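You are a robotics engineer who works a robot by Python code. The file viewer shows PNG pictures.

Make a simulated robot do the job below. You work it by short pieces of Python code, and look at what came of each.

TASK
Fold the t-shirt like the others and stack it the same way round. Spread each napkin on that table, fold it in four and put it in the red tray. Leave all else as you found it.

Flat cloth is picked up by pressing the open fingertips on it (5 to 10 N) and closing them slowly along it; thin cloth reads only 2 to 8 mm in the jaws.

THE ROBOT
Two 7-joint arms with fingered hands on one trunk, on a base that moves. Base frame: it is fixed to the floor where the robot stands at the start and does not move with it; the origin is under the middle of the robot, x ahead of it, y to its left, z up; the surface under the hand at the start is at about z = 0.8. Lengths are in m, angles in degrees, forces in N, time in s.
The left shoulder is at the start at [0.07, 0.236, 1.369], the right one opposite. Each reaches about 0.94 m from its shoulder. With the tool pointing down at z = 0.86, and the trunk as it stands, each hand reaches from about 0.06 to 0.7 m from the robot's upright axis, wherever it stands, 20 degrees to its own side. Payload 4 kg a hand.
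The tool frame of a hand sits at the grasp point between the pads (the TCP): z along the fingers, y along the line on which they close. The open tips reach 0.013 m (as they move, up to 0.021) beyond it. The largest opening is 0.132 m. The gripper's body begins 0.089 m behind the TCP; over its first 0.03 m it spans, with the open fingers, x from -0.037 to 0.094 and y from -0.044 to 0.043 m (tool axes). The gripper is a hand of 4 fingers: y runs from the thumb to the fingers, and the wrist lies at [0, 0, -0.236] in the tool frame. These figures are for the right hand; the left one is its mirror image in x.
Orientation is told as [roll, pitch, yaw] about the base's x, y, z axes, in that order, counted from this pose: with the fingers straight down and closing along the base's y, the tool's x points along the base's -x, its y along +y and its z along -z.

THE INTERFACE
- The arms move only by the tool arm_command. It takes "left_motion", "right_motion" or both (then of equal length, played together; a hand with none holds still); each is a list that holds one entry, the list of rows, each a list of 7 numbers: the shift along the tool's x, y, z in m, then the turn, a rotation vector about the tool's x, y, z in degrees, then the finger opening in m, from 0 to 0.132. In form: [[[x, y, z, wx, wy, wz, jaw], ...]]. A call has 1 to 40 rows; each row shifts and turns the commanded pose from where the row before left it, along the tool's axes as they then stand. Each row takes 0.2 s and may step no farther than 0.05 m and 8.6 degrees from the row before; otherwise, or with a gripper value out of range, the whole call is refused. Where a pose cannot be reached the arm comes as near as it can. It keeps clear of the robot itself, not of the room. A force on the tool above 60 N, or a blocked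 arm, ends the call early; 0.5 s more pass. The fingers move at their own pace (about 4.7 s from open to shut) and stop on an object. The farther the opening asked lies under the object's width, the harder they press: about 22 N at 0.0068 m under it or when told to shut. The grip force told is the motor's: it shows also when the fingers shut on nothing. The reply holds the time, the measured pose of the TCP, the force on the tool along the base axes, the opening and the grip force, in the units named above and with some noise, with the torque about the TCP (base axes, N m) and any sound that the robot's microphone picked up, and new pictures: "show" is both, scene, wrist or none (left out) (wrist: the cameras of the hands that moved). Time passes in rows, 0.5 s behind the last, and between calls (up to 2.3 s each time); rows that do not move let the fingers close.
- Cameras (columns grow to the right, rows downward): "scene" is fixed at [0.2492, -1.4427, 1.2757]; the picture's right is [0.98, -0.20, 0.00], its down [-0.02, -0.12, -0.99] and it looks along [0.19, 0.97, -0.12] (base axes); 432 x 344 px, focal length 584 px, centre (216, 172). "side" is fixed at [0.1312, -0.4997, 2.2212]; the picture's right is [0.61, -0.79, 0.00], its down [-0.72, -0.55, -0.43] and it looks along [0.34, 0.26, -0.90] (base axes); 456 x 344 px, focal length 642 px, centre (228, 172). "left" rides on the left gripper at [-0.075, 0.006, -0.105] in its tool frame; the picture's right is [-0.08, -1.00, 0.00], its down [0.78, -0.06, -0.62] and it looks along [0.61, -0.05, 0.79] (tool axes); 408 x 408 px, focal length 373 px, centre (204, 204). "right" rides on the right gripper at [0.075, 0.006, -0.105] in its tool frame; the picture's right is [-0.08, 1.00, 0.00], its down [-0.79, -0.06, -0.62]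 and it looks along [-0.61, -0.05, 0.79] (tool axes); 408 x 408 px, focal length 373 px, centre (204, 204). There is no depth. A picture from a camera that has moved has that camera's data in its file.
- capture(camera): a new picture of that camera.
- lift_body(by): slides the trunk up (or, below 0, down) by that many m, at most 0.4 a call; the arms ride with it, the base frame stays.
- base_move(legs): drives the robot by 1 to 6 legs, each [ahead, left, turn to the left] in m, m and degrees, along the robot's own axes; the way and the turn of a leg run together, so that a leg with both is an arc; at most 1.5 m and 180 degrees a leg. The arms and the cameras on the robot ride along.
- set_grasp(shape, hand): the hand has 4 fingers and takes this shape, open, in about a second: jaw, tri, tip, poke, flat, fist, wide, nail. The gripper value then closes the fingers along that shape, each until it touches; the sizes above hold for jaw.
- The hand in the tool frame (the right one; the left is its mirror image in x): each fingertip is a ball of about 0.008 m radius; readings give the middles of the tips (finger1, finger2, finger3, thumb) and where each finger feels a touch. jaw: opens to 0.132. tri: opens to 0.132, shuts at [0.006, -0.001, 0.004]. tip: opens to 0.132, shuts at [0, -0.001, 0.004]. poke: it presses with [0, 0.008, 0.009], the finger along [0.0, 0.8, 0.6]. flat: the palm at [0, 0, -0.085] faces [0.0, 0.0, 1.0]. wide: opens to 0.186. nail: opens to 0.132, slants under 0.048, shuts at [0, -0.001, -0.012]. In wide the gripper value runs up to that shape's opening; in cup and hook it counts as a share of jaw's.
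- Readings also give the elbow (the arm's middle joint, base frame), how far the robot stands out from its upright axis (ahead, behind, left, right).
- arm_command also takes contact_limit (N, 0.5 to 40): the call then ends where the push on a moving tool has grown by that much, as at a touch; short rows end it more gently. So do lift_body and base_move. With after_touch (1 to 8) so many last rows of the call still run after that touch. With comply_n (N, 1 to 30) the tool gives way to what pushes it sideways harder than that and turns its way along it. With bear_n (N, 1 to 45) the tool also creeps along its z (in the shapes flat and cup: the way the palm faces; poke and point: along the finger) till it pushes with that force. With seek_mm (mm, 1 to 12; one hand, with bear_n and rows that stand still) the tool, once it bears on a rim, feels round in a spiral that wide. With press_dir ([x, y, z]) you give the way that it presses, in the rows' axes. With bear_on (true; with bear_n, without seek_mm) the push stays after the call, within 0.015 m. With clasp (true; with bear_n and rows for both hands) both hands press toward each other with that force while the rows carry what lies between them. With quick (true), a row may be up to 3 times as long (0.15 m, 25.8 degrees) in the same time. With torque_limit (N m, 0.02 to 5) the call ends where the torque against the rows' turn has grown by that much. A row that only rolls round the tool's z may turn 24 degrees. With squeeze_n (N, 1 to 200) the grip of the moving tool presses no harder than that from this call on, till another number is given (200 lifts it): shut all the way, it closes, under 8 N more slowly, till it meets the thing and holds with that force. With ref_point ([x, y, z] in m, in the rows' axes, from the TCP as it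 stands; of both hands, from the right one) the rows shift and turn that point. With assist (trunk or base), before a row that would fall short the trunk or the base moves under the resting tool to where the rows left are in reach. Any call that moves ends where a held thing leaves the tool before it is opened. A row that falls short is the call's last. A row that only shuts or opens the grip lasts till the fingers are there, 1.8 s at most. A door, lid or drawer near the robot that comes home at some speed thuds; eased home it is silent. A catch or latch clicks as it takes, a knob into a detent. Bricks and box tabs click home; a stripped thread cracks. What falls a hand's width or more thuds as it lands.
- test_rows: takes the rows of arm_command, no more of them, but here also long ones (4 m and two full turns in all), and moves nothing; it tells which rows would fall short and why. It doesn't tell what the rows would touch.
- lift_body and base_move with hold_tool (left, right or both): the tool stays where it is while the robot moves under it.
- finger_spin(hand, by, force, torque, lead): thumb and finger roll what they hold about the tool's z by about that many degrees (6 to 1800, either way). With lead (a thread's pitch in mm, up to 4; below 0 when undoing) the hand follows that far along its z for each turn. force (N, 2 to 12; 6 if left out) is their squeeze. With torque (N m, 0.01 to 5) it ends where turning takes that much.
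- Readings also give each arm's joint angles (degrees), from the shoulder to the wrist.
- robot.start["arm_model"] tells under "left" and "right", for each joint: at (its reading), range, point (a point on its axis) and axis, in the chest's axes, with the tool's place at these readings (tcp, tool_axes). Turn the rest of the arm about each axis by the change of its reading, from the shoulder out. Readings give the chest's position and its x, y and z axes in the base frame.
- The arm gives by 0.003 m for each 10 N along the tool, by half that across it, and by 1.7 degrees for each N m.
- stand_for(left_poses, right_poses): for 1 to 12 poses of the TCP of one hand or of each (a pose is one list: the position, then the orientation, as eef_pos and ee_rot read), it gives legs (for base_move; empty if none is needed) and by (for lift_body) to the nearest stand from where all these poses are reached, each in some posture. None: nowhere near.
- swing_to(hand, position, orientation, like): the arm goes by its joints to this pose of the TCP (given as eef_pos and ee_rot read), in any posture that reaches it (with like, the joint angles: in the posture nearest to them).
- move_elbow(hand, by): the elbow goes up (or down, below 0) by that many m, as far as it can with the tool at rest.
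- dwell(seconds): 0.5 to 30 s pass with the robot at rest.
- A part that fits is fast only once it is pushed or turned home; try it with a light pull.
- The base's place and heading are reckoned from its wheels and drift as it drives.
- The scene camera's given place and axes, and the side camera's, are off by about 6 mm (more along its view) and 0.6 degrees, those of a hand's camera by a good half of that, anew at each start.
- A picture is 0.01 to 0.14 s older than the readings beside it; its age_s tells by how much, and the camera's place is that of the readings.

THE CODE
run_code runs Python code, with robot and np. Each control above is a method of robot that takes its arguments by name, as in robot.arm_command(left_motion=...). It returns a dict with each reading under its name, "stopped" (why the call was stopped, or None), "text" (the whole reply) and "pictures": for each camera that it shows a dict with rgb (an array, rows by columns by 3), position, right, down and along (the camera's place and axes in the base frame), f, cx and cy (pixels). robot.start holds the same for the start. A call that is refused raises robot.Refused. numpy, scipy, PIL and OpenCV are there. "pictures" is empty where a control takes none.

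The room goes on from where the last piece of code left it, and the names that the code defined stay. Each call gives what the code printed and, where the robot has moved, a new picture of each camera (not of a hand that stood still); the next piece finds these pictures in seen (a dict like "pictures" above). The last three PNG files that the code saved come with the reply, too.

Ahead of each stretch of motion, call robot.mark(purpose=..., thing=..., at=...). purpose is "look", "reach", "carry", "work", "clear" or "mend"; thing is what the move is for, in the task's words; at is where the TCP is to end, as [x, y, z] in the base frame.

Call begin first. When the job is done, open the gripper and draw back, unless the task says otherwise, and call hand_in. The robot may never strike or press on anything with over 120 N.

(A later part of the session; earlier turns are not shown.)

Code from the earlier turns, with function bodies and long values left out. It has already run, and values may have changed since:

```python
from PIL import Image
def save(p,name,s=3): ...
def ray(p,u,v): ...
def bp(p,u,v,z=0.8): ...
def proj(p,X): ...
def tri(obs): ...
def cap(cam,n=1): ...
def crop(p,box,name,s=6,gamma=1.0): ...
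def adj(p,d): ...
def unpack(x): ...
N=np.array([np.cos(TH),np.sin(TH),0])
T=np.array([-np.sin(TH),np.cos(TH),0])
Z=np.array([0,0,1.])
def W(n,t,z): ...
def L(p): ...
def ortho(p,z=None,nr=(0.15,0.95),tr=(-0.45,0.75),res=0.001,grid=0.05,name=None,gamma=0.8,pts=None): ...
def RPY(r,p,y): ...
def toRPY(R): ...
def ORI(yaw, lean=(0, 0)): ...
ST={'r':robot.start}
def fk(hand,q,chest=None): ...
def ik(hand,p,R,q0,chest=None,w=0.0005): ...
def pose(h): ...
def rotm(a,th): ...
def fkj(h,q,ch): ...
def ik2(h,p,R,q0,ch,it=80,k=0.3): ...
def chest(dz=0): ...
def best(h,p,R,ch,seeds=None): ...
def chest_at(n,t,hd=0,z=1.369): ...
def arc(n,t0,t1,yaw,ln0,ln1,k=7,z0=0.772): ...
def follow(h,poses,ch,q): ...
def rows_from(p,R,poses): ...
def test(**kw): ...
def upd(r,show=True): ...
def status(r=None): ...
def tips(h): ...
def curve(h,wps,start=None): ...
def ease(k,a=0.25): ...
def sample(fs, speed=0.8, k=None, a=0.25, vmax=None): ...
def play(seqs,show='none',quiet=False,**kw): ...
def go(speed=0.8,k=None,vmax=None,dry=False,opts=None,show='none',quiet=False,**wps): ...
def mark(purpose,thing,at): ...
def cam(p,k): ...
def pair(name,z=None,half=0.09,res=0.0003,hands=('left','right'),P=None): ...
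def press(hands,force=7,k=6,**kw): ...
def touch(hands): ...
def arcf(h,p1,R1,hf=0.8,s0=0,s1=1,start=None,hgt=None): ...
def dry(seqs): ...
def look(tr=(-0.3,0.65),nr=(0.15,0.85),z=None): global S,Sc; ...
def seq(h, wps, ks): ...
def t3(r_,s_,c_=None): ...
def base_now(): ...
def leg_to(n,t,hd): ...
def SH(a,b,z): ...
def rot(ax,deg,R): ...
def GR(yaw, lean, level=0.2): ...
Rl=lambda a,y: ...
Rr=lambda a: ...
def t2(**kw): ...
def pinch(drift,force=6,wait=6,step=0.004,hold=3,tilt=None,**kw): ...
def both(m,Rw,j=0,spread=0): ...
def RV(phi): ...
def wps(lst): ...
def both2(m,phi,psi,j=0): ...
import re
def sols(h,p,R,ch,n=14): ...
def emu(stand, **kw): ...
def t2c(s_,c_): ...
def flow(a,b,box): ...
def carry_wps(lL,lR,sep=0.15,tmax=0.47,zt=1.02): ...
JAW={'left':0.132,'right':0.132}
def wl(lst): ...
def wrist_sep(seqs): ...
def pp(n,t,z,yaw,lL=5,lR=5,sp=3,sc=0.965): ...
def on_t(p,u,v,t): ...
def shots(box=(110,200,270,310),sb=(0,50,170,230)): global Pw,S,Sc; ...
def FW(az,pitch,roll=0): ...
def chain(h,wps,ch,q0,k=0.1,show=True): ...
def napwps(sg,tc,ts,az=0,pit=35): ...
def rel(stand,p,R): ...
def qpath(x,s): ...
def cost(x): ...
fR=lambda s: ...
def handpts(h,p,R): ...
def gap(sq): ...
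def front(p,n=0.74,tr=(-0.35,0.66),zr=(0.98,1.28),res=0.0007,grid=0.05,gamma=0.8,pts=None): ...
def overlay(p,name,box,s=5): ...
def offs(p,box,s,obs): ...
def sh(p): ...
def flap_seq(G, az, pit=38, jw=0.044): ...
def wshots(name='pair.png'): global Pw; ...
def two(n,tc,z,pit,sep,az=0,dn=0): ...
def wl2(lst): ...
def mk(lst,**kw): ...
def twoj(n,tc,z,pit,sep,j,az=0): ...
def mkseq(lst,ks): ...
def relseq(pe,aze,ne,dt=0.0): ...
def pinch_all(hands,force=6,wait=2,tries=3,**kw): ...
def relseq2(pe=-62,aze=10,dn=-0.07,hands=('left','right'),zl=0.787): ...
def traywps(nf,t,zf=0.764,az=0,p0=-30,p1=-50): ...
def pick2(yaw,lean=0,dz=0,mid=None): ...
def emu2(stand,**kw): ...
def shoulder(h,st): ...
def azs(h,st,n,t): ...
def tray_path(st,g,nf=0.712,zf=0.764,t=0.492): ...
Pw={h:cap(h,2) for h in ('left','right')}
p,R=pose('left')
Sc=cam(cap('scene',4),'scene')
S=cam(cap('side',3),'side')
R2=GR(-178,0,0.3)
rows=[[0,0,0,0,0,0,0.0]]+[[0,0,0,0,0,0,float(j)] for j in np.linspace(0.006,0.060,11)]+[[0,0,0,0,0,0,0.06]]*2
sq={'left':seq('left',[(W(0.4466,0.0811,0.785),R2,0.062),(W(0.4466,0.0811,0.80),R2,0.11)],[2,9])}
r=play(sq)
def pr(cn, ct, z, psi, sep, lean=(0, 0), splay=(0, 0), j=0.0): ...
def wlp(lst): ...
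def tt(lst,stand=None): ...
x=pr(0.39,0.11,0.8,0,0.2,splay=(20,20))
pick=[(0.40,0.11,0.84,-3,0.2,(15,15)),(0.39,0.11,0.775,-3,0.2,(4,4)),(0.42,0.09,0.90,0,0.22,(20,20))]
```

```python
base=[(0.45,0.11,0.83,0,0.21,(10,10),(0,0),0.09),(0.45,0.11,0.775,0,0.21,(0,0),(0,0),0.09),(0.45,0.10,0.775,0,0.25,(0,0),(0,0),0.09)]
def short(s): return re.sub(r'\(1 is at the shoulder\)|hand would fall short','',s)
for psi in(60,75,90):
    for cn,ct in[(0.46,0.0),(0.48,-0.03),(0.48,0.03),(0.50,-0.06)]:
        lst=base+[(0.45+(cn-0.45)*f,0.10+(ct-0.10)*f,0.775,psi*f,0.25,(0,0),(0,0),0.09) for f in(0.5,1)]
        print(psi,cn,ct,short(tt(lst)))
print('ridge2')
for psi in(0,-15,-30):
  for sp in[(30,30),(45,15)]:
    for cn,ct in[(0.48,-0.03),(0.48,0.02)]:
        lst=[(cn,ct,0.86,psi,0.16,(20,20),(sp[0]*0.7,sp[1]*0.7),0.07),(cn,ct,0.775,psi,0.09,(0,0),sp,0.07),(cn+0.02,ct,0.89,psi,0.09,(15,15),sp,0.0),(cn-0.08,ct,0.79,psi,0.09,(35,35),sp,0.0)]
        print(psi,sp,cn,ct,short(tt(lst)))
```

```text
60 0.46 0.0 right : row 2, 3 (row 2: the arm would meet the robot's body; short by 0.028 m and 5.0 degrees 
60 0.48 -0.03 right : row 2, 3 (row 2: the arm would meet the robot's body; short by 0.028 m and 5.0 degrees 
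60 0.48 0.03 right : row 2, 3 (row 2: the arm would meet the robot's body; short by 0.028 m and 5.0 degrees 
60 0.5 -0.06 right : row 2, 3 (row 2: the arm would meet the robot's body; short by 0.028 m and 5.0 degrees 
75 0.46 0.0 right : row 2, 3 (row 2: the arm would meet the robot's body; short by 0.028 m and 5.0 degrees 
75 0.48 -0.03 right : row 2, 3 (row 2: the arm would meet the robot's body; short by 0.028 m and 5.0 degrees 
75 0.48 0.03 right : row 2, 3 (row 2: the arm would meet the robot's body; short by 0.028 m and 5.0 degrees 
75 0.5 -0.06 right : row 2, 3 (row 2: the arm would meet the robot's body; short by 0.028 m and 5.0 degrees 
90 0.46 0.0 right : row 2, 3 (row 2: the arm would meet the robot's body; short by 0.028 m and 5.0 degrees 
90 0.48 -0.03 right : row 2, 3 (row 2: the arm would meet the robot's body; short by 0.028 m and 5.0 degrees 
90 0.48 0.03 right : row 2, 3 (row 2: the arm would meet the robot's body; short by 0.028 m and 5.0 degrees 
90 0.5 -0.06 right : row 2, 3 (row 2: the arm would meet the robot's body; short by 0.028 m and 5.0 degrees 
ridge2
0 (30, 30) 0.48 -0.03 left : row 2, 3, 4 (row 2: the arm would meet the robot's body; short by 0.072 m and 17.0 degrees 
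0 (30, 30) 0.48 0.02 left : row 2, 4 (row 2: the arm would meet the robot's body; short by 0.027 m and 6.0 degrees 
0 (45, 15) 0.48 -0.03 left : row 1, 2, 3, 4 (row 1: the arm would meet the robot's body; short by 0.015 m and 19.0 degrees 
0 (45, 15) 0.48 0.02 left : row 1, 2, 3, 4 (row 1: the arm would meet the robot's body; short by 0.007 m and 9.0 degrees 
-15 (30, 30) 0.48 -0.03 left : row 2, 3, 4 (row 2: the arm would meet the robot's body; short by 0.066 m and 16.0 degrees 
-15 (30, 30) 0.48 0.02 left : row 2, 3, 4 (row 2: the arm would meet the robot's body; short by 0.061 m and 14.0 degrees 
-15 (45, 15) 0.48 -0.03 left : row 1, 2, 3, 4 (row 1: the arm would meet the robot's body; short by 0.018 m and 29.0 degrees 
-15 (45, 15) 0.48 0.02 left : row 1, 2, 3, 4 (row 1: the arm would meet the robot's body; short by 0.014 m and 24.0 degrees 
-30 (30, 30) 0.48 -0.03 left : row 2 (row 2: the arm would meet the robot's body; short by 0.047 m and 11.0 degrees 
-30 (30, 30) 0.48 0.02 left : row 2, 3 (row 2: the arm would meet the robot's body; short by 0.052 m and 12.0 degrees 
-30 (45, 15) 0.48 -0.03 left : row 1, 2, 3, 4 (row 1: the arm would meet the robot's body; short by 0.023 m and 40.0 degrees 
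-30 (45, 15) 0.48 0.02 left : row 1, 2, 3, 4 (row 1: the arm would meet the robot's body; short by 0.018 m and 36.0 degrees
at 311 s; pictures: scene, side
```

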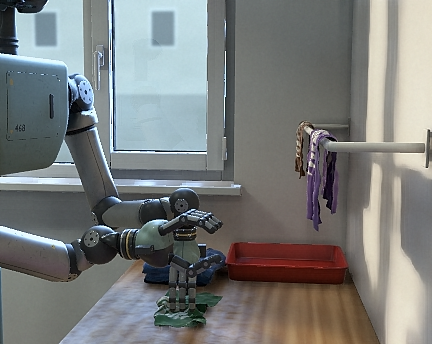

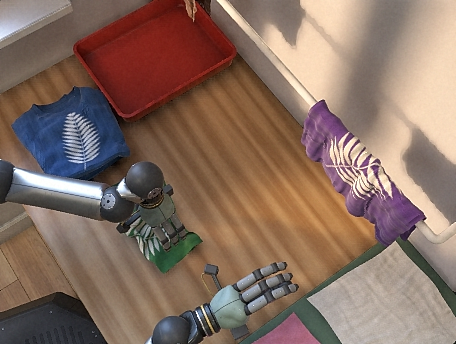

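```python
Rw=[(W(0.52,-0.14,0.95),FW(45,-25),0.06),(W(0.47,-0.04,0.86),GR(10,0,25),0.08),(W(0.45,0.005,0.825),GR(80,0,0),0.09),(W(0.45,0.005,0.775),GR(85,0,0),0.09),(W(0.45,-0.03,0.775),GR(85,0,0),0.09),(W(0.45,-0.03,0.83),GR(80,0,0),0.09),
    (W(0.39,0.06,0.81),GR(0,-30,0),0.07),(W(0.395,0.07,0.775),GR(0,-30,0),0.07),(W(0.395,0.04,0.885),GR(0,-30,0),0.0),(W(0.395,0.16,0.785),GR(0,-30,-15),0.0),(W(0.395,0.2,0.785),GR(0,-30,-15),0.0)]
Lw=[(W(0.447,0.12,0.82),GR(-160,0,5),0.09),(W(0.45,0.19,0.825),GR(-110,0,3),0.09),(W(0.45,0.205,0.82),GR(-100,0,0),0.09),(W(0.45,0.205,0.775),GR(-100,0,0),0.09),(W(0.45,0.225,0.775),GR(-100,0,0),0.09),(W(0.45,0.22,0.82),GR(-110,0,5),0.09),
    (W(0.487,0.08,0.81),GR(-180,0,0),0.07),(W(0.487,0.07,0.775),GR(-180,0,0),0.07),(W(0.487,0.04,0.885),GR(-180,0,15),0.0),(W(0.487,0.16,0.785),GR(-180,0,35),0.0),(W(0.487,0.2,0.785),GR(-180,0,30),0.0)]
print(short(t2(left=Lw,right=Rw)))
print([gap({'left':[a],'right':[b]}) for a,b in zip(Lw,Rw)])
chain('right',[('',p,R) for p,R,j in Rw],chest(),ST['r']['right_joint angles'],k=0.05);
chain('left',[('',p,R) for p,R,j in Lw],chest(),ST['r']['left_joint angles'],k=0.05);
```

```text
left : row 10 (row 10: the arm would meet the robot's body; short by 0.107 m and 14.0 degrees; another posture of the arm reaches | right : row 10, 11 (row 10: the arm would meet the other arm; short by 0.115 m and 12.0 degrees; no clear posture reaches the las
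[np.float64(0.205), np.float64(0.122), np.float64(0.047), np.float64(0.045), np.float64(0.099), np.float64(0.107), np.float64(0.012), np.float64(0.006), np.float64(0.009), np.float64(0.009), np.float64(0.006)]
  r          [ 56  54 -84 104 -11   3  62] e0.000 elb [ 0.09 -0.48  1.18] wr [ 0.37 -0.29  1.05] mg 40
  r          [  80   17 -101   77  -59   14   36] e0.000 elb [ 0.27 -0.33  1.23] wr [ 0.49 -0.14  1.07] mg 25
  r          [  84   -3 -112   75  -67   -1  -16] e0.000 elb [ 0.31 -0.22  1.25] wr [0.45 0.   1.06] mg 17
  r          [  74   -4 -109   67  -68   -8  -28] e0.000 elb [ 0.3  -0.21  1.2 ] wr [0.45 0.   1.01] mg 16
  r          [  74    2 -107   71  -68   -9  -31] e0.000 elb [ 0.3  -0.24  1.2 ] wr [ 0.45 -0.03  1.01] mg 16
  r          [  83    3 -109   79  -69   -3  -19] e0.000 elb [ 0.31 -0.25  1.25] wr [ 0.45 -0.03  1.07] mg 15
  r          [  64    0 -104   99  -75  -58   81] e0.000 elb [ 0.28 -0.22  1.14] wr [0.27 0.06 1.01] mg 9
  r          [ 52   4 -97  93 -64 -66  59] e0.000 elb [ 0.24 -0.23  1.08] wr [0.28 0.07 0.98] mg 20
  r          [  89   -5 -115  111  -73  -40  101] e0.000 elb [ 0.32 -0.21  1.28] wr [0.28 0.04 1.09] mg 11
  r          [ 34 -20 -79  65 -67 -94  44] e0.000 elb [ 0.18 -0.08  1.04] wr [0.28 0.22 0.98] mg 3
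  r          [ 33 -22 -85  64 -37 -93  19] e0.000 elb [ 0.18 -0.07  1.04] wr [0.28 0.26 0.98] mg 1
  l          [   4    9  -21  111   37 -110  -68] e0.000 elb [0.15 0.31 0.96] wr [0.44 0.14 1.06] mg 5
  l          [   0   14  -15  115   35 -112  -22] e0.000 elb [0.14 0.35 0.96] wr [0.44 0.19 1.06] mg 3
  l          [   0   11  -10  113   28 -113  -11] e0.000 elb [0.14 0.33 0.96] wr [0.45 0.2  1.06] mg 2
  l          [  -3    7   -8  108   27 -106  -12] e0.000 elb [0.12 0.32 0.95] wr [0.45 0.2  1.01] mg 9
  l          [  -4    7   -4  108   25 -106  -15] e0.000 elb [0.11 0.32 0.95] wr [0.45 0.22 1.01] mg 9
  l          [  -5    7   -4  117   23 -108  -22] e0.000 elb [0.1  0.32 0.95] wr [0.43 0.23 1.06] mg 7
  l          [  10   -1  -14   98    6 -108  -66] e0.000 elb [0.18 0.25 0.96] wr [0.49 0.08 1.05] mg 7
  l          [  10   -1  -16   93    9 -103  -67] e0.000 elb [0.18 0.25 0.96] wr [0.49 0.07 1.01] mg 12
  l          [  12   -7  -10  106   20 -114  -82] e0.000 elb [0.18 0.21 0.97] wr [0.49 0.1  1.11] mg 1
  l          [  14  -21   36   98   26 -109 -131] e0.000 elb [0.16 0.15 0.98] wr [0.49 0.3  0.98] mg 2
  l          [  12  -17   35   99   23 -110 -129] e0.000 elb [0.16 0.17 0.98] wr [0.49 0.32 0.99] mg 5
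at 311 s; pictures: scene, side
```

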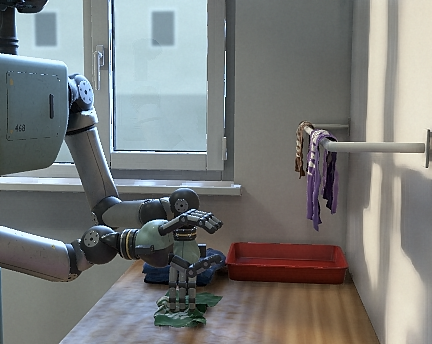

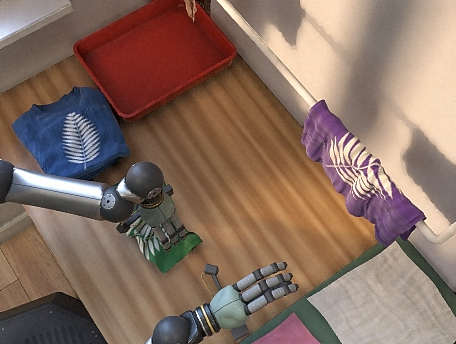

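```python
def r2wps(nn,nf,t,t1,t2_,lr=25,lL=20,lR=35,zl=0.885):
    Rw=[(W(nn,t,0.81),GR(0,-lr,0),0.07),(W(nn,t,0.775),GR(0,-lr,0),0.07),(W(nn,t1,zl),GR(0,-lr,10),0.0),(W(nn,t2_,0.787),GR(0,-lr,lR),0.0),(W(nn,t2_-0.06,0.787),GR(0,-lr,lR*0.7),0.0)]
    Lw=[(W(nf,t,0.81),GR(0,0,0),0.07),(W(nf,t,0.775),GR(0,0,0),0.07),(W(nf,t1,zl),GR(0,-6,5),0.0),(W(nf,t2_,0.787),GR(0,0,lL),0.0),(W(nf,t2_-0.06,0.787),GR(0,0,lL*0.5),0.0)]
    return Lw,Rw
for t1,t2_,lL in[(0.17,0.07,20),(0.17,0.07,35),(0.13,0.03,20),(0.19,0.09,30)]:
    a,b=r2wps(0.395,0.487,0.085,t1,t2_,lL=lL)
    l=Lw[:6]+[(W(0.48,0.15,0.82),GR(-60,0,3),0.07)]+a;r_=Rw[:6]+[(W(0.41,0.02,0.82),GR(40,-10,0),0.07)]+b
    print(t1,t2_,lL,short(t2(left=l,right=r_)));print('   ',[float(gap({'left':[x],'right':[y]})) for x,y in zip(a,b)])
chain('left',[('',p,R) for p,R,j in l],chest(),ST['r']['left_joint angles'],k=0.05);
```

```text
0.17 0.07 20 left : row 9, 10, 11 (row 9: the arm would meet the other arm; short by 0.029 m and 0.0 degrees; another posture of the arm reach | right : row 10 (row 10: the arm would meet the other arm; short by 0.023 m and 2.0 degrees; another posture of the arm reaches th
    [0.023, 0.023, 0.018, 0.02, 0.022]
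0.17 0.07 35 left : row 9, 10, 11, 12 (row 9: the arm would meet the other arm; short by 0.029 m and 0.0 degrees; another posture of the arm r | right : row 10 (row 10: the arm would meet the other arm; short by 0.023 m and 2.0 degrees; another posture of the arm reaches th
    [0.023, 0.023, 0.018, 0.019, 0.022]
0.13 0.03 20 left : row 9, 10, 11 (row 9: the arm would meet the other arm; short by 0.029 m and 0.0 degrees; another posture of the arm reach | right : row 10 (row 10: the arm would meet the other arm; short by 0.004 m and 0.0 degrees; another posture of the arm reaches th
    [0.023, 0.023, 0.018, 0.02, 0.022]
0.19 0.09 30 left : row 9, 10, 11 (row 9: the arm would meet the other arm; short by 0.029 m and 0.0 degrees; another posture of the arm reach | right : row 10 (row 10: the arm would meet the other arm; short by 0.128 m and 9.0 degrees; another posture of the arm reaches th
    [0.023, 0.023, 0.018, 0.02, 0.022]
  l          [   4    9  -21  111   37 -110  -68] e0.000 elb [0.15 0.31 0.96] wr [0.44 0.14 1.06] mg 5
  l          [   0   14  -15  115   35 -112  -22] e0.000 elb [0.14 0.35 0.96] wr [0.44 0.19 1.06] mg 3
  l          [   0   11  -10  113   28 -113  -11] e0.000 elb [0.14 0.33 0.96] wr [0.45 0.2  1.06] mg 2
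  l          [  -3    7   -8  108   27 -106  -12] e0.000 elb [0.12 0.32 0.95] wr [0.45 0.2  1.01] mg 9
  l          [  -4    7   -4  108   25 -106  -15] e0.000 elb [0.11 0.32 0.95] wr [0.45 0.22 1.01] mg 9
  l          [  -5    7   -4  117   23 -108  -22] e0.000 elb [0.1  0.32 0.95] wr [0.43 0.23 1.06] mg 7
  l          [   7   11  -19  107   28 -111   37] e0.000 elb [0.18 0.32 0.96] wr [0.47 0.14 1.06] mg 4
  l          [  14    7  -27   97   36 -110   95] e0.000 elb [0.21 0.28 0.97] wr [0.49 0.08 1.05] mg 5
  l          [  12    4  -24   92   35 -104   94] e0.000 elb [0.19 0.27 0.97] wr [0.49 0.08 1.01] mg 11
  l          [   8   14  -14  116   17 -115  104] e0.018 elb [0.19 0.34 0.97] wr [0.46 0.17 1.12] mg 0
  l          [  28    8  -48   77   17 -115  126] e0.016 elb [0.27 0.26 1.  ] wr [ 0.49 -0.03  0.99] mg 0
  l          [  25    3  -42   79   27 -111  116] e0.000 elb [0.26 0.24 0.99] wr [ 0.49 -0.03  1.01] mg 4
at 311 s; pictures: scene, side
```

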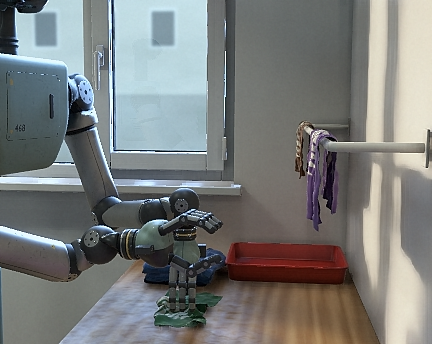

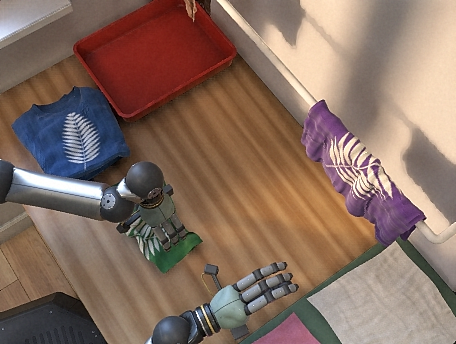

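```python
def GO(az,pitch,roll=0): return GR(90+az,roll,-(90+pitch))   # pointing forward, fingers underneath
print(L(GO(0,38).T).round(2))
seedL=[75,25,-105,90,-65,5,-20]
a,b=r2wps(0.395,0.487,0.085,0.13,0.03,lr=12,lL=30,lR=45)
wps=[('end',W(0.45,0.205,0.82),GR(90,0,0)),('press',W(0.45,0.205,0.775),GR(90,0,0))]+[('r2',p,R) for p,R,j in a]+[('pick',W(0.44,0.01,0.775),GR(0,0,4)),('lift',W(0.47,0.08,0.90),GR(30,0,0)),('carry',W(0.58,0.28,0.95),GO(0,-50)),('tray0',W(0.85,0.49,0.89),GO(5,-28)),('tray1',W(0.755,0.49,0.792),GO(0,-50)),('tray2',W(0.69,0.49,0.79),GO(0,-62)),('up',W(0.62,0.3,0.98),GO(-5,-10)),('pre',W(0.64,-0.05,1.055),GO(-15,22)),('rail',W(0.735,-0.075,1.08),GO(-15,38)),('pull',W(0.48,0.02,1.14),GO(-15,15)),('hang',W(0.68,0.04,1.07),GO(-10,-15)),('laid',W(0.39,0.09,0.79),GO(-10,-50)),('ridge',W(0.49,0.07,0.772),GO(-10,-90))]
out=chain('left',wps,chest(),seedL,k=0.05)
q0=np.array(ST['r']['left_joint angles']);q1=out[0][0]
for s in np.linspace(0,1,9):
    a_,b_,P,J=fkj('left',q0+(q1-q0)*s,chest());print('   ',L(a_).round(2),'wr',L(a_-0.236*b_[:,2]).round(2),'elb',L(P[3]).round(2))
```

```text
[[ 0.   -1.    0.  ]
 [ 0.62 -0.   -0.79]
 [ 0.79 -0.    0.62]]
  l end      [  78   50 -106  109  -68  -15  -17] e0.000 elb [0.39 0.46 1.24] wr [0.45 0.2  1.06] mg 16
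  l press    [  70   49 -103  103  -66  -19  -23] e0.000 elb [0.38 0.45 1.21] wr [0.45 0.2  1.01] mg 18
  l r2       [  81   29 -110   92  -66   -9 -102] e0.000 elb [0.43 0.34 1.24] wr [0.49 0.08 1.05] mg 18
  l r2       [  76   28 -108   88  -65  -12 -105] e0.000 elb [0.43 0.33 1.21] wr [0.49 0.08 1.01] mg 19
  l r2       [  95   32 -116  107  -71   -9  -91] e0.000 elb [0.43 0.36 1.31] wr [0.46 0.11 1.12] mg 13
  l r2       [  77  -16 -132   41  -84   13 -105] e0.001 elb [0.37 0.09 1.2 ] wr [ 0.49 -0.09  0.99] mg 0
  l r2       [  79   -8 -119   53  -76    5 -101] e0.000 elb [0.39 0.12 1.22] wr [ 0.49 -0.09  1.01] mg 8
  l pick     [  78   12 -112   84  -68  -10  -92] e0.000 elb [0.43 0.24 1.21] wr [ 0.44 -0.01  1.01] mg 16
  l lift     [  95   30 -113  105  -69   -1  -61] e0.000 elb [0.44 0.34 1.31] wr [0.47 0.08 1.14] mg 15
  l carry    [ 79  72 -97 125 -55 -48 -36] e0.000 elb [0.31 0.56 1.27] wr [0.43 0.28 1.13] mg 19
  l tray0    [ 58  59 -90  56   3 -15 -80] e0.000 elb [0.34 0.51 1.19] wr [0.64 0.47 1.  ] mg 54
  l tray1    [ 52  62 -84  60 -18  -9 -82] e0.000 elb [0.32 0.53 1.18] wr [0.6  0.49 0.97] mg 58
  l tray2    [ 51  67 -78  69 -34 -11 -79] e0.000 elb [0.3  0.55 1.2 ] wr [0.58 0.49 1.  ] mg 50
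  l up       [  25   71  -79  117   61  -37 -130] e0.000 elb [0.24 0.57 1.17] wr [0.39 0.32 1.02] mg 23
  l pre      [  31   14  -73   80   70   -6 -156] e0.000 elb [0.29 0.29 1.01] wr [0.43 0.01 0.97] mg 14
  l rail     [  41  -11  -43   28   61   38 -141] e0.000 elb [0.3  0.14 1.06] wr [ 0.56 -0.03  0.93] mg 12
  l pull     [  22   25  -82  129   84  -12 -172] e0.076 elb [0.25 0.37 1.  ] wr [0.26 0.08 1.08] mg 0
  l hang     [  58   40  -88  110   46  -68 -133] e0.000 elb [0.38 0.41 1.15] wr [0.46 0.08 1.13] mg 34
  l laid     [  60   34 -133  121   44  -84  -95] e0.000 elb [0.38 0.39 1.13] wr [0.24 0.12 0.97] mg 14
  l ridge    [  11   -8    0   90  -36 -103 -138] e0.000 elb [0.17 0.21 0.97] wr [0.49 0.07 1.01] mg 12
    [0.44 0.08 0.8 ] wr [0.44 0.09 1.04] elb [0.2  0.31 0.97]
    [0.53 0.06 0.85] wr [0.44 0.05 1.07] elb [0.24 0.32 0.99]
    [0.58 0.01 0.9 ] wr [0.44 0.02 1.08] elb [0.29 0.33 1.01]
    [ 0.6  -0.04  0.94] wr [0.42 0.01 1.09] elb [0.32 0.35 1.05]
    [ 0.59 -0.08  0.94] wr [0.42 0.02 1.08] elb [0.35 0.37 1.08]
    [ 0.56 -0.07  0.91] wr [0.42 0.04 1.06] elb [0.38 0.39 1.12]
    [ 0.52 -0.02  0.86] wr [0.43 0.09 1.05] elb [0.39 0.41 1.16]
    [0.49 0.08 0.83] wr [0.44 0.14 1.05] elb [0.39 0.43 1.2 ]
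    [0.45 0.2  0.82] wr [0.45 0.21 1.06] elb [0.39 0.46 1.24]
at 311 s; pictures: none, as the robot has not moved
```

```python
pT=W(0.45,0.20,0.835);RT=GR(90,0,0)
q1=ik2('left',pT,RT,[78,40,-108,105,-68,-10,-17],chest(),k=0.0)[0];print(q1.round())
q0=np.array(ST['r']['left_joint angles']);lo=[]
for s in np.linspace(0,1,17):
    a_,b_,P,J=fkj('left',q0+(q1-q0)*s,chest());tp=[a_+b_@np.array(x) for x in([0,0.065,0.005],[0.023,0.065,0.005],[-0.023,0.065,0.005],[0,-0.065,0.005],[-0.09,0,-0.1])]
    lo.append((round(min(x[2] for x in tp)-0.008,3),float(gap({'left':[(a_,b_)],'right':[pose('right')]}))))
print(lo)
mark('mend','napkin',W(0.45,0.205,0.775))
try:
    r=robot.swing_to(hand='left',position=[float(v) for v in pT],orientation=[float(v) for v in toRPY(RT)],like=[float(v) for v in q1]);upd(r);print(L(ST['r']['left_elbow']))
    wshots();look(tr=(-0.25,0.45),nr=(0.2,0.8))
except robot.Refused as e: print('refused',e)
```

```text
[  82.   50. -108.  111.  -69.  -14.  -15.]
[(np.float64(0.787), 0.161), (np.float64(0.804), 0.14), (np.float64(0.825), 0.125), (np.float64(0.848), 0.113), (np.float64(0.87), 0.102), (np.float64(0.887), 0.09), (np.float64(0.898), 0.075), (np.float64(0.901), 0.062), (np.float64(0.895), 0.055), (np.float64(0.882), 0.056), (np.float64(0.864), 0.064), (np.float64(0.844), 0.081), (np.float64(0.826), 0.109), (np.float64(0.813), 0.145), (np.float64(0.806), 0.187), (np.float64(0.809), 0.231), (np.float64(0.822), 0.277)]
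left ntz [0.45   0.2003 0.8356] rpy [0.1, 0.2, 72.5] F [0.5, 0.1, -0.3] w 0.1106 gf 0.0 q [82, 50, -109, 112, -68, -14, -15]
right ntz [ 0.5493 -0.251   1.0192] rpy [95.0, 0.2, -119.2] F [-1.5, -3.7, -1.5] w 0.0419 gf 0.0 q [37, 40, -86, 104, 68, -28, 31]
clock 314.8 base [-0.0097, 0.0817, -32.6] chest z 1.2993
[0.3921 0.4575 1.2569]
at 315 s; pictures: scene, left, side, pair.png, o_side.png, scene_c.png
```

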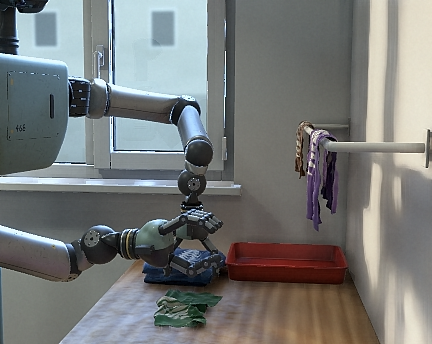

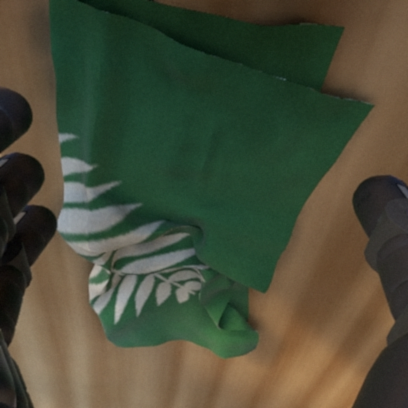

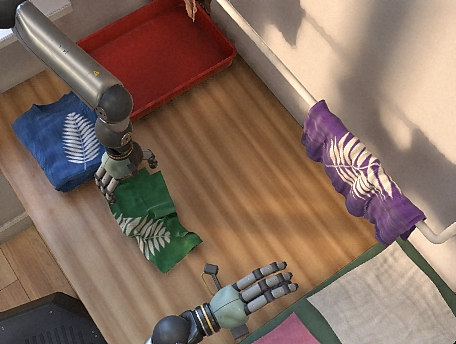

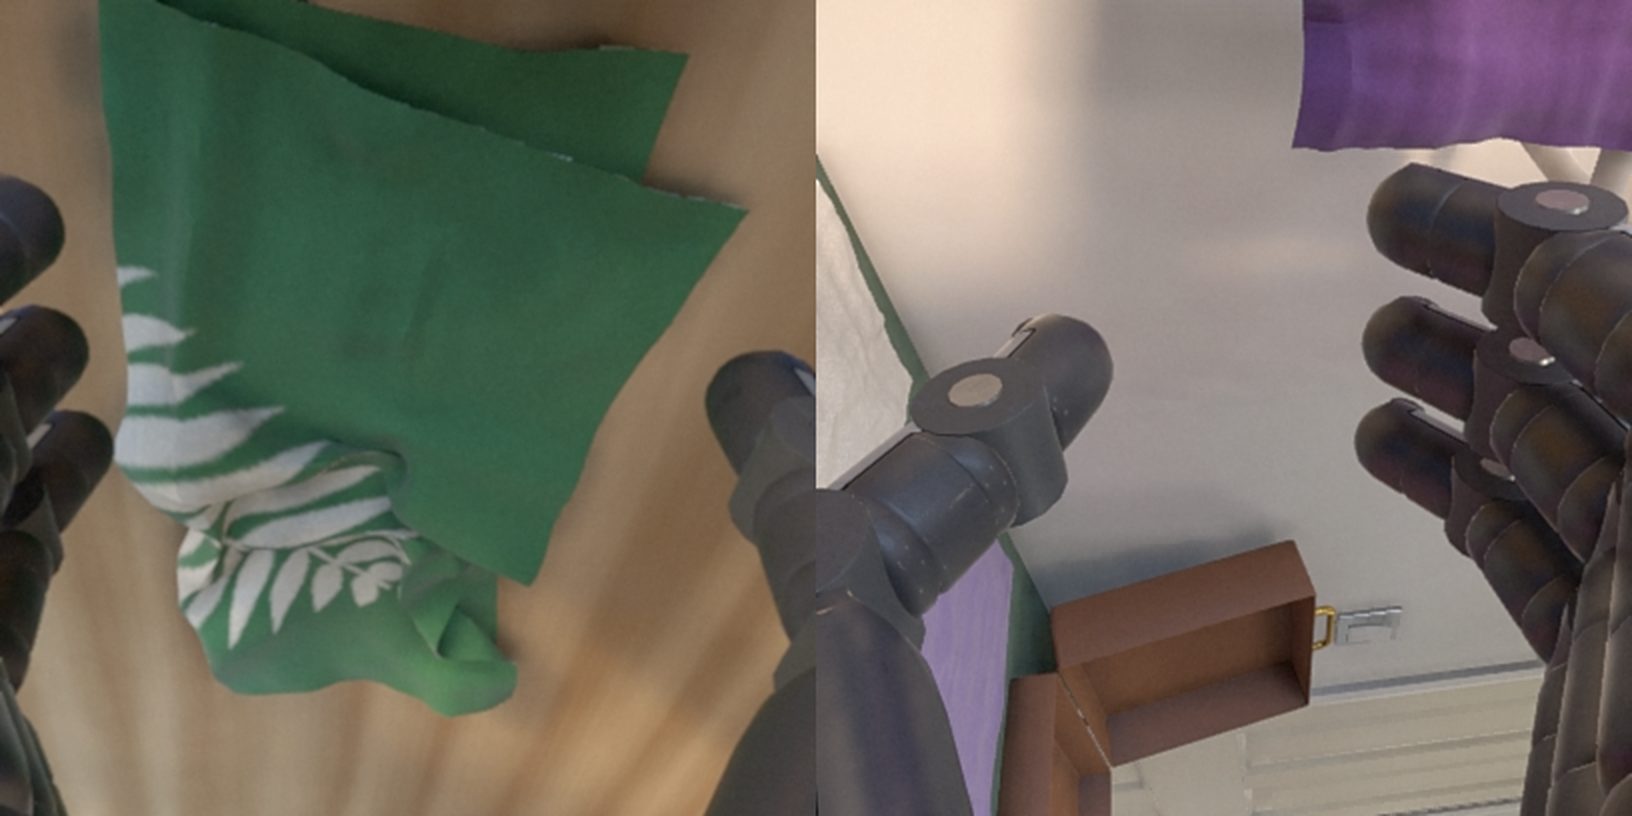

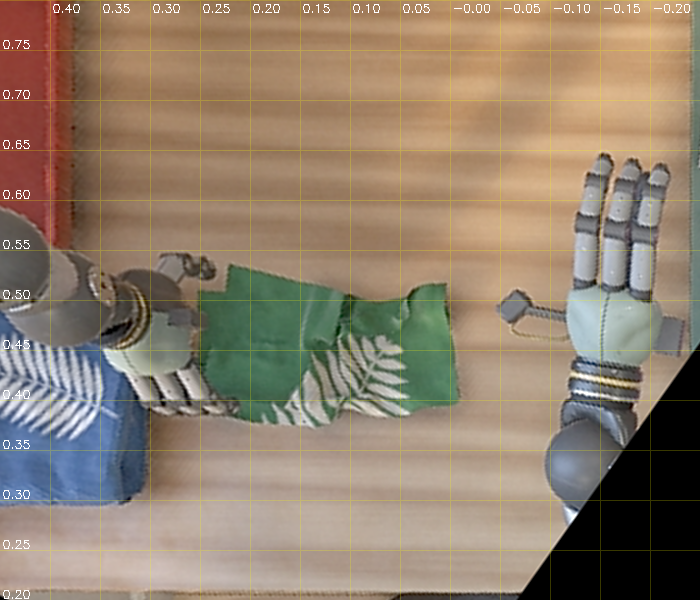

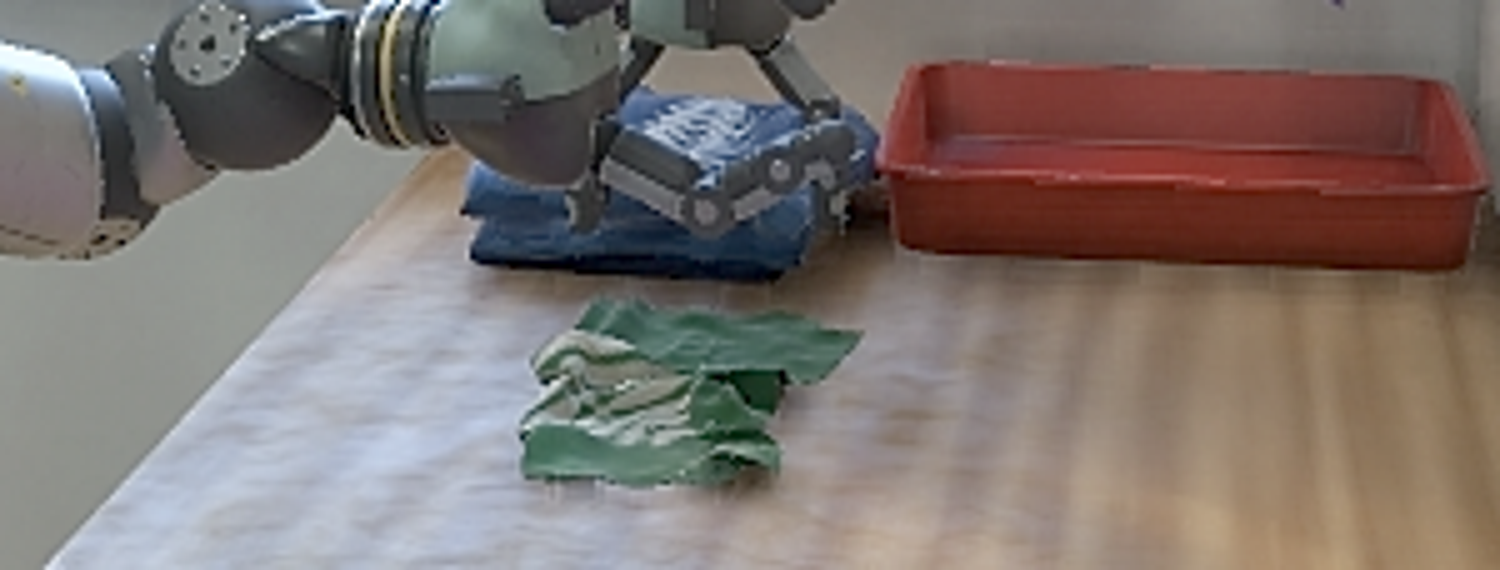

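```python
St=sh(S)
kw=dict(z=0.768,nr=(0.32,0.56),tr=(-0.06,0.28),res=0.0005,gamma=0.7,grid=0.02)
Image.fromarray(np.hstack([ortho(St,**kw),ortho(Pw['left'],**kw)])).save('o_side.png')
JAW['left']=0.11
w={'left':[(W(0.42,0.203,0.83),GR(90,0,-2),0.07),(W(0.395,0.205,0.812),GR(90,0,-3),0.044)],
   'right':[(W(0.52,-0.14,0.95),FW(45,-25),0.044),(W(0.45,-0.04,0.865),GR(10,0,25),0.044),(W(0.408,0.014,0.812),GR(92,0,-3),0.044)]}
fL=curve('left',w['left'])[0]
sq=sample({'left':fL,'right':curve('right',w['right'])[0]},speed=0.95,a=0.2);print(gap(sq))
mark('mend','napkin',W(0.40,0.11,0.775))
if dry(sq) and gap(sq)>0.012:
    r=play(sq);wshots();pair('pair2.png',z=0.768,P=Pw)
```

```text
0.072
32 every row is in reach
left 
left ntz [0.3947 0.205  0.8118] rpy [-3.1, 0.0, 72.9] F [0.5, 0.0, -0.1] w 0.0455 gf 0.0 q [77, 52, -111, 121, -66, -26, -8]
right ntz [0.4076 0.0125 0.8112] rpy [-3.0, 0.3, 74.6] F [0.0, 0.3, 0.3] w 0.0419 gf 0.2 q [93, -6, -127, 90, -52, -1, -10]
clock 322.1 base [-0.0097, 0.0817, -32.6] chest z 1.299
at 322 s; pictures: scene, right, left, side, o_side.png, pair.png, pair2.png
```

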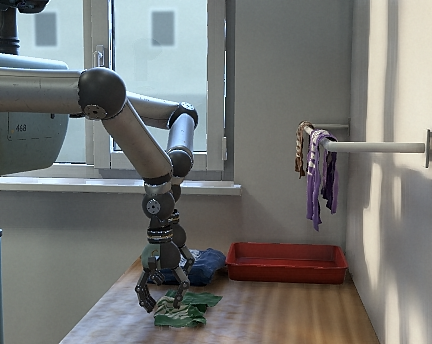

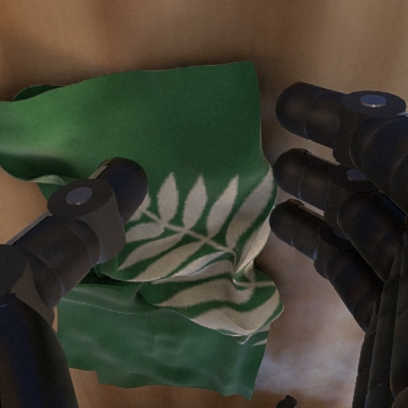

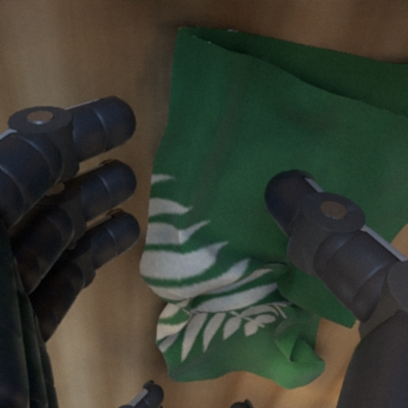

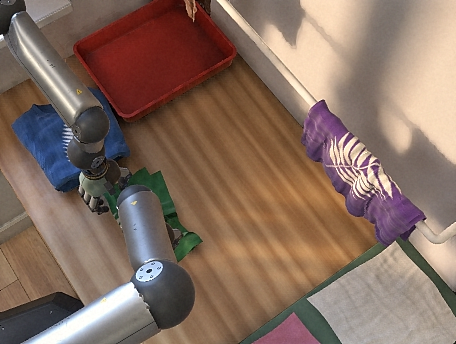

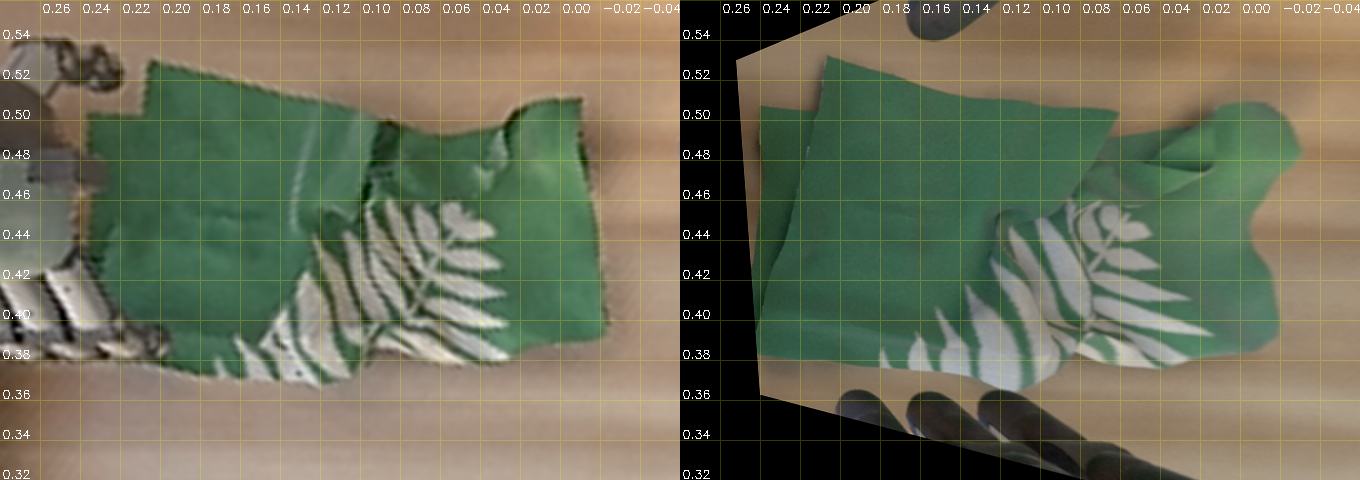

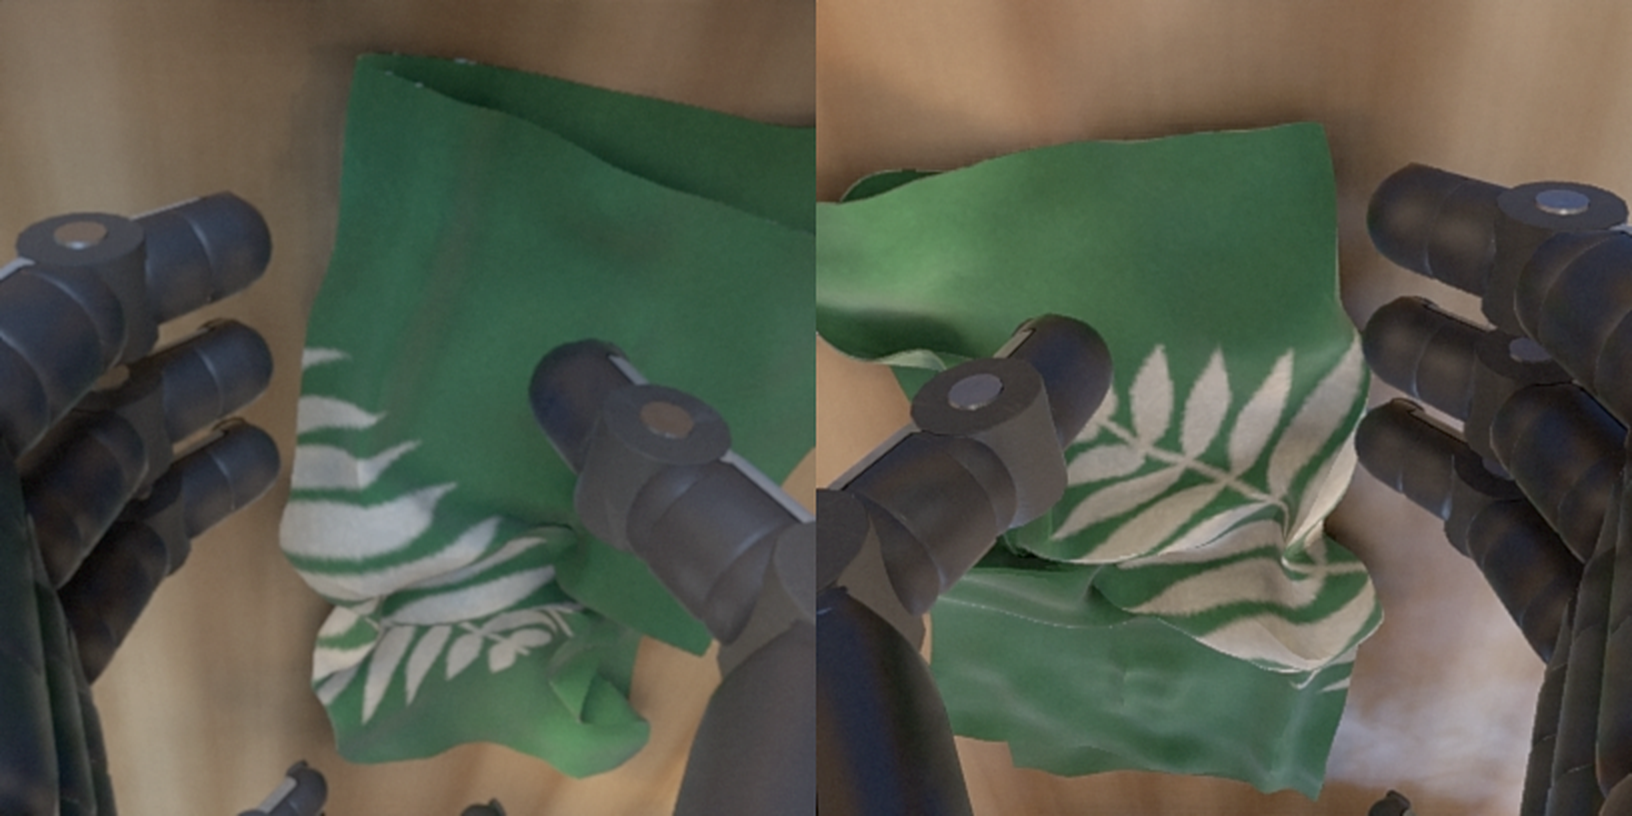

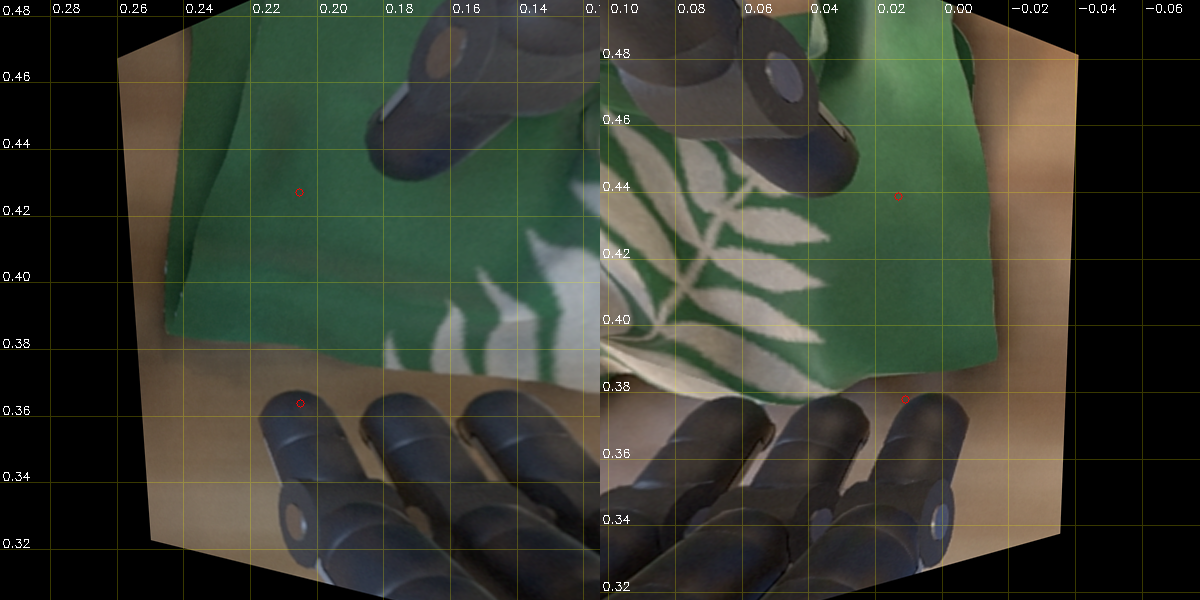

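```python
r=go(left=[(W(0.393,0.207,0.79),GR(90,0,-2),0.044),(W(0.393,0.207,0.779),GR(90,0,-2),0.044)],right=[(W(0.398,0.014,0.79),GR(92,0,-2),0.044),(W(0.398,0.014,0.779),GR(92,0,-2),0.044)],vmax=0.012,quiet=True)
def close_to(hands,j1,force=6,wait=4,step=0.004,tries=3,hold=2):
    for i in range(tries):
        k=int(np.ceil(max(JAW[h]-j1 for h in hands)/step));k=max(k,1)
        mo={h+'_motion':[[[0,0,0,0,0,0,float(JAW[h])]]*wait+[[0,0,0,0,0,0,float(j)] for j in np.linspace(JAW[h],j1,k+1)[1:]]+[[0,0,0,0,0,0,float(j1)]]*hold] for h in hands}
        r=robot.arm_command(**mo,bear_n=force);upd(r)
        if r['stopped'] and 'held thing' in r['stopped']:
            for h in hands:JAW[h]=max(j1,float(r[h+'_grip_width']))
            wait=1;continue
        for h in hands:JAW[h]=j1
        break
    return r
r=close_to(['left','right'],0.016)
wshots()
```

```text
left ntz [0.3946 0.2071 0.7744] rpy [-2.1, -0.3, 72.9] F [2.7, -0.2, 8.3] w 0.0155 gf 0.1 q [73, 50, -112, 116, -62, -26, -13]
right ntz [0.3984 0.0142 0.7758] rpy [-1.9, -0.1, 75.1] F [-0.8, 0.2, 8.5] w 0.0092 gf 0.3 q [84, -5, -124, 86, -56, -5, -16]
clock 328.4 base [-0.0097, 0.0817, -32.6] chest z 1.2983
at 328 s; pictures: scene, right, left, side, pair.png
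```

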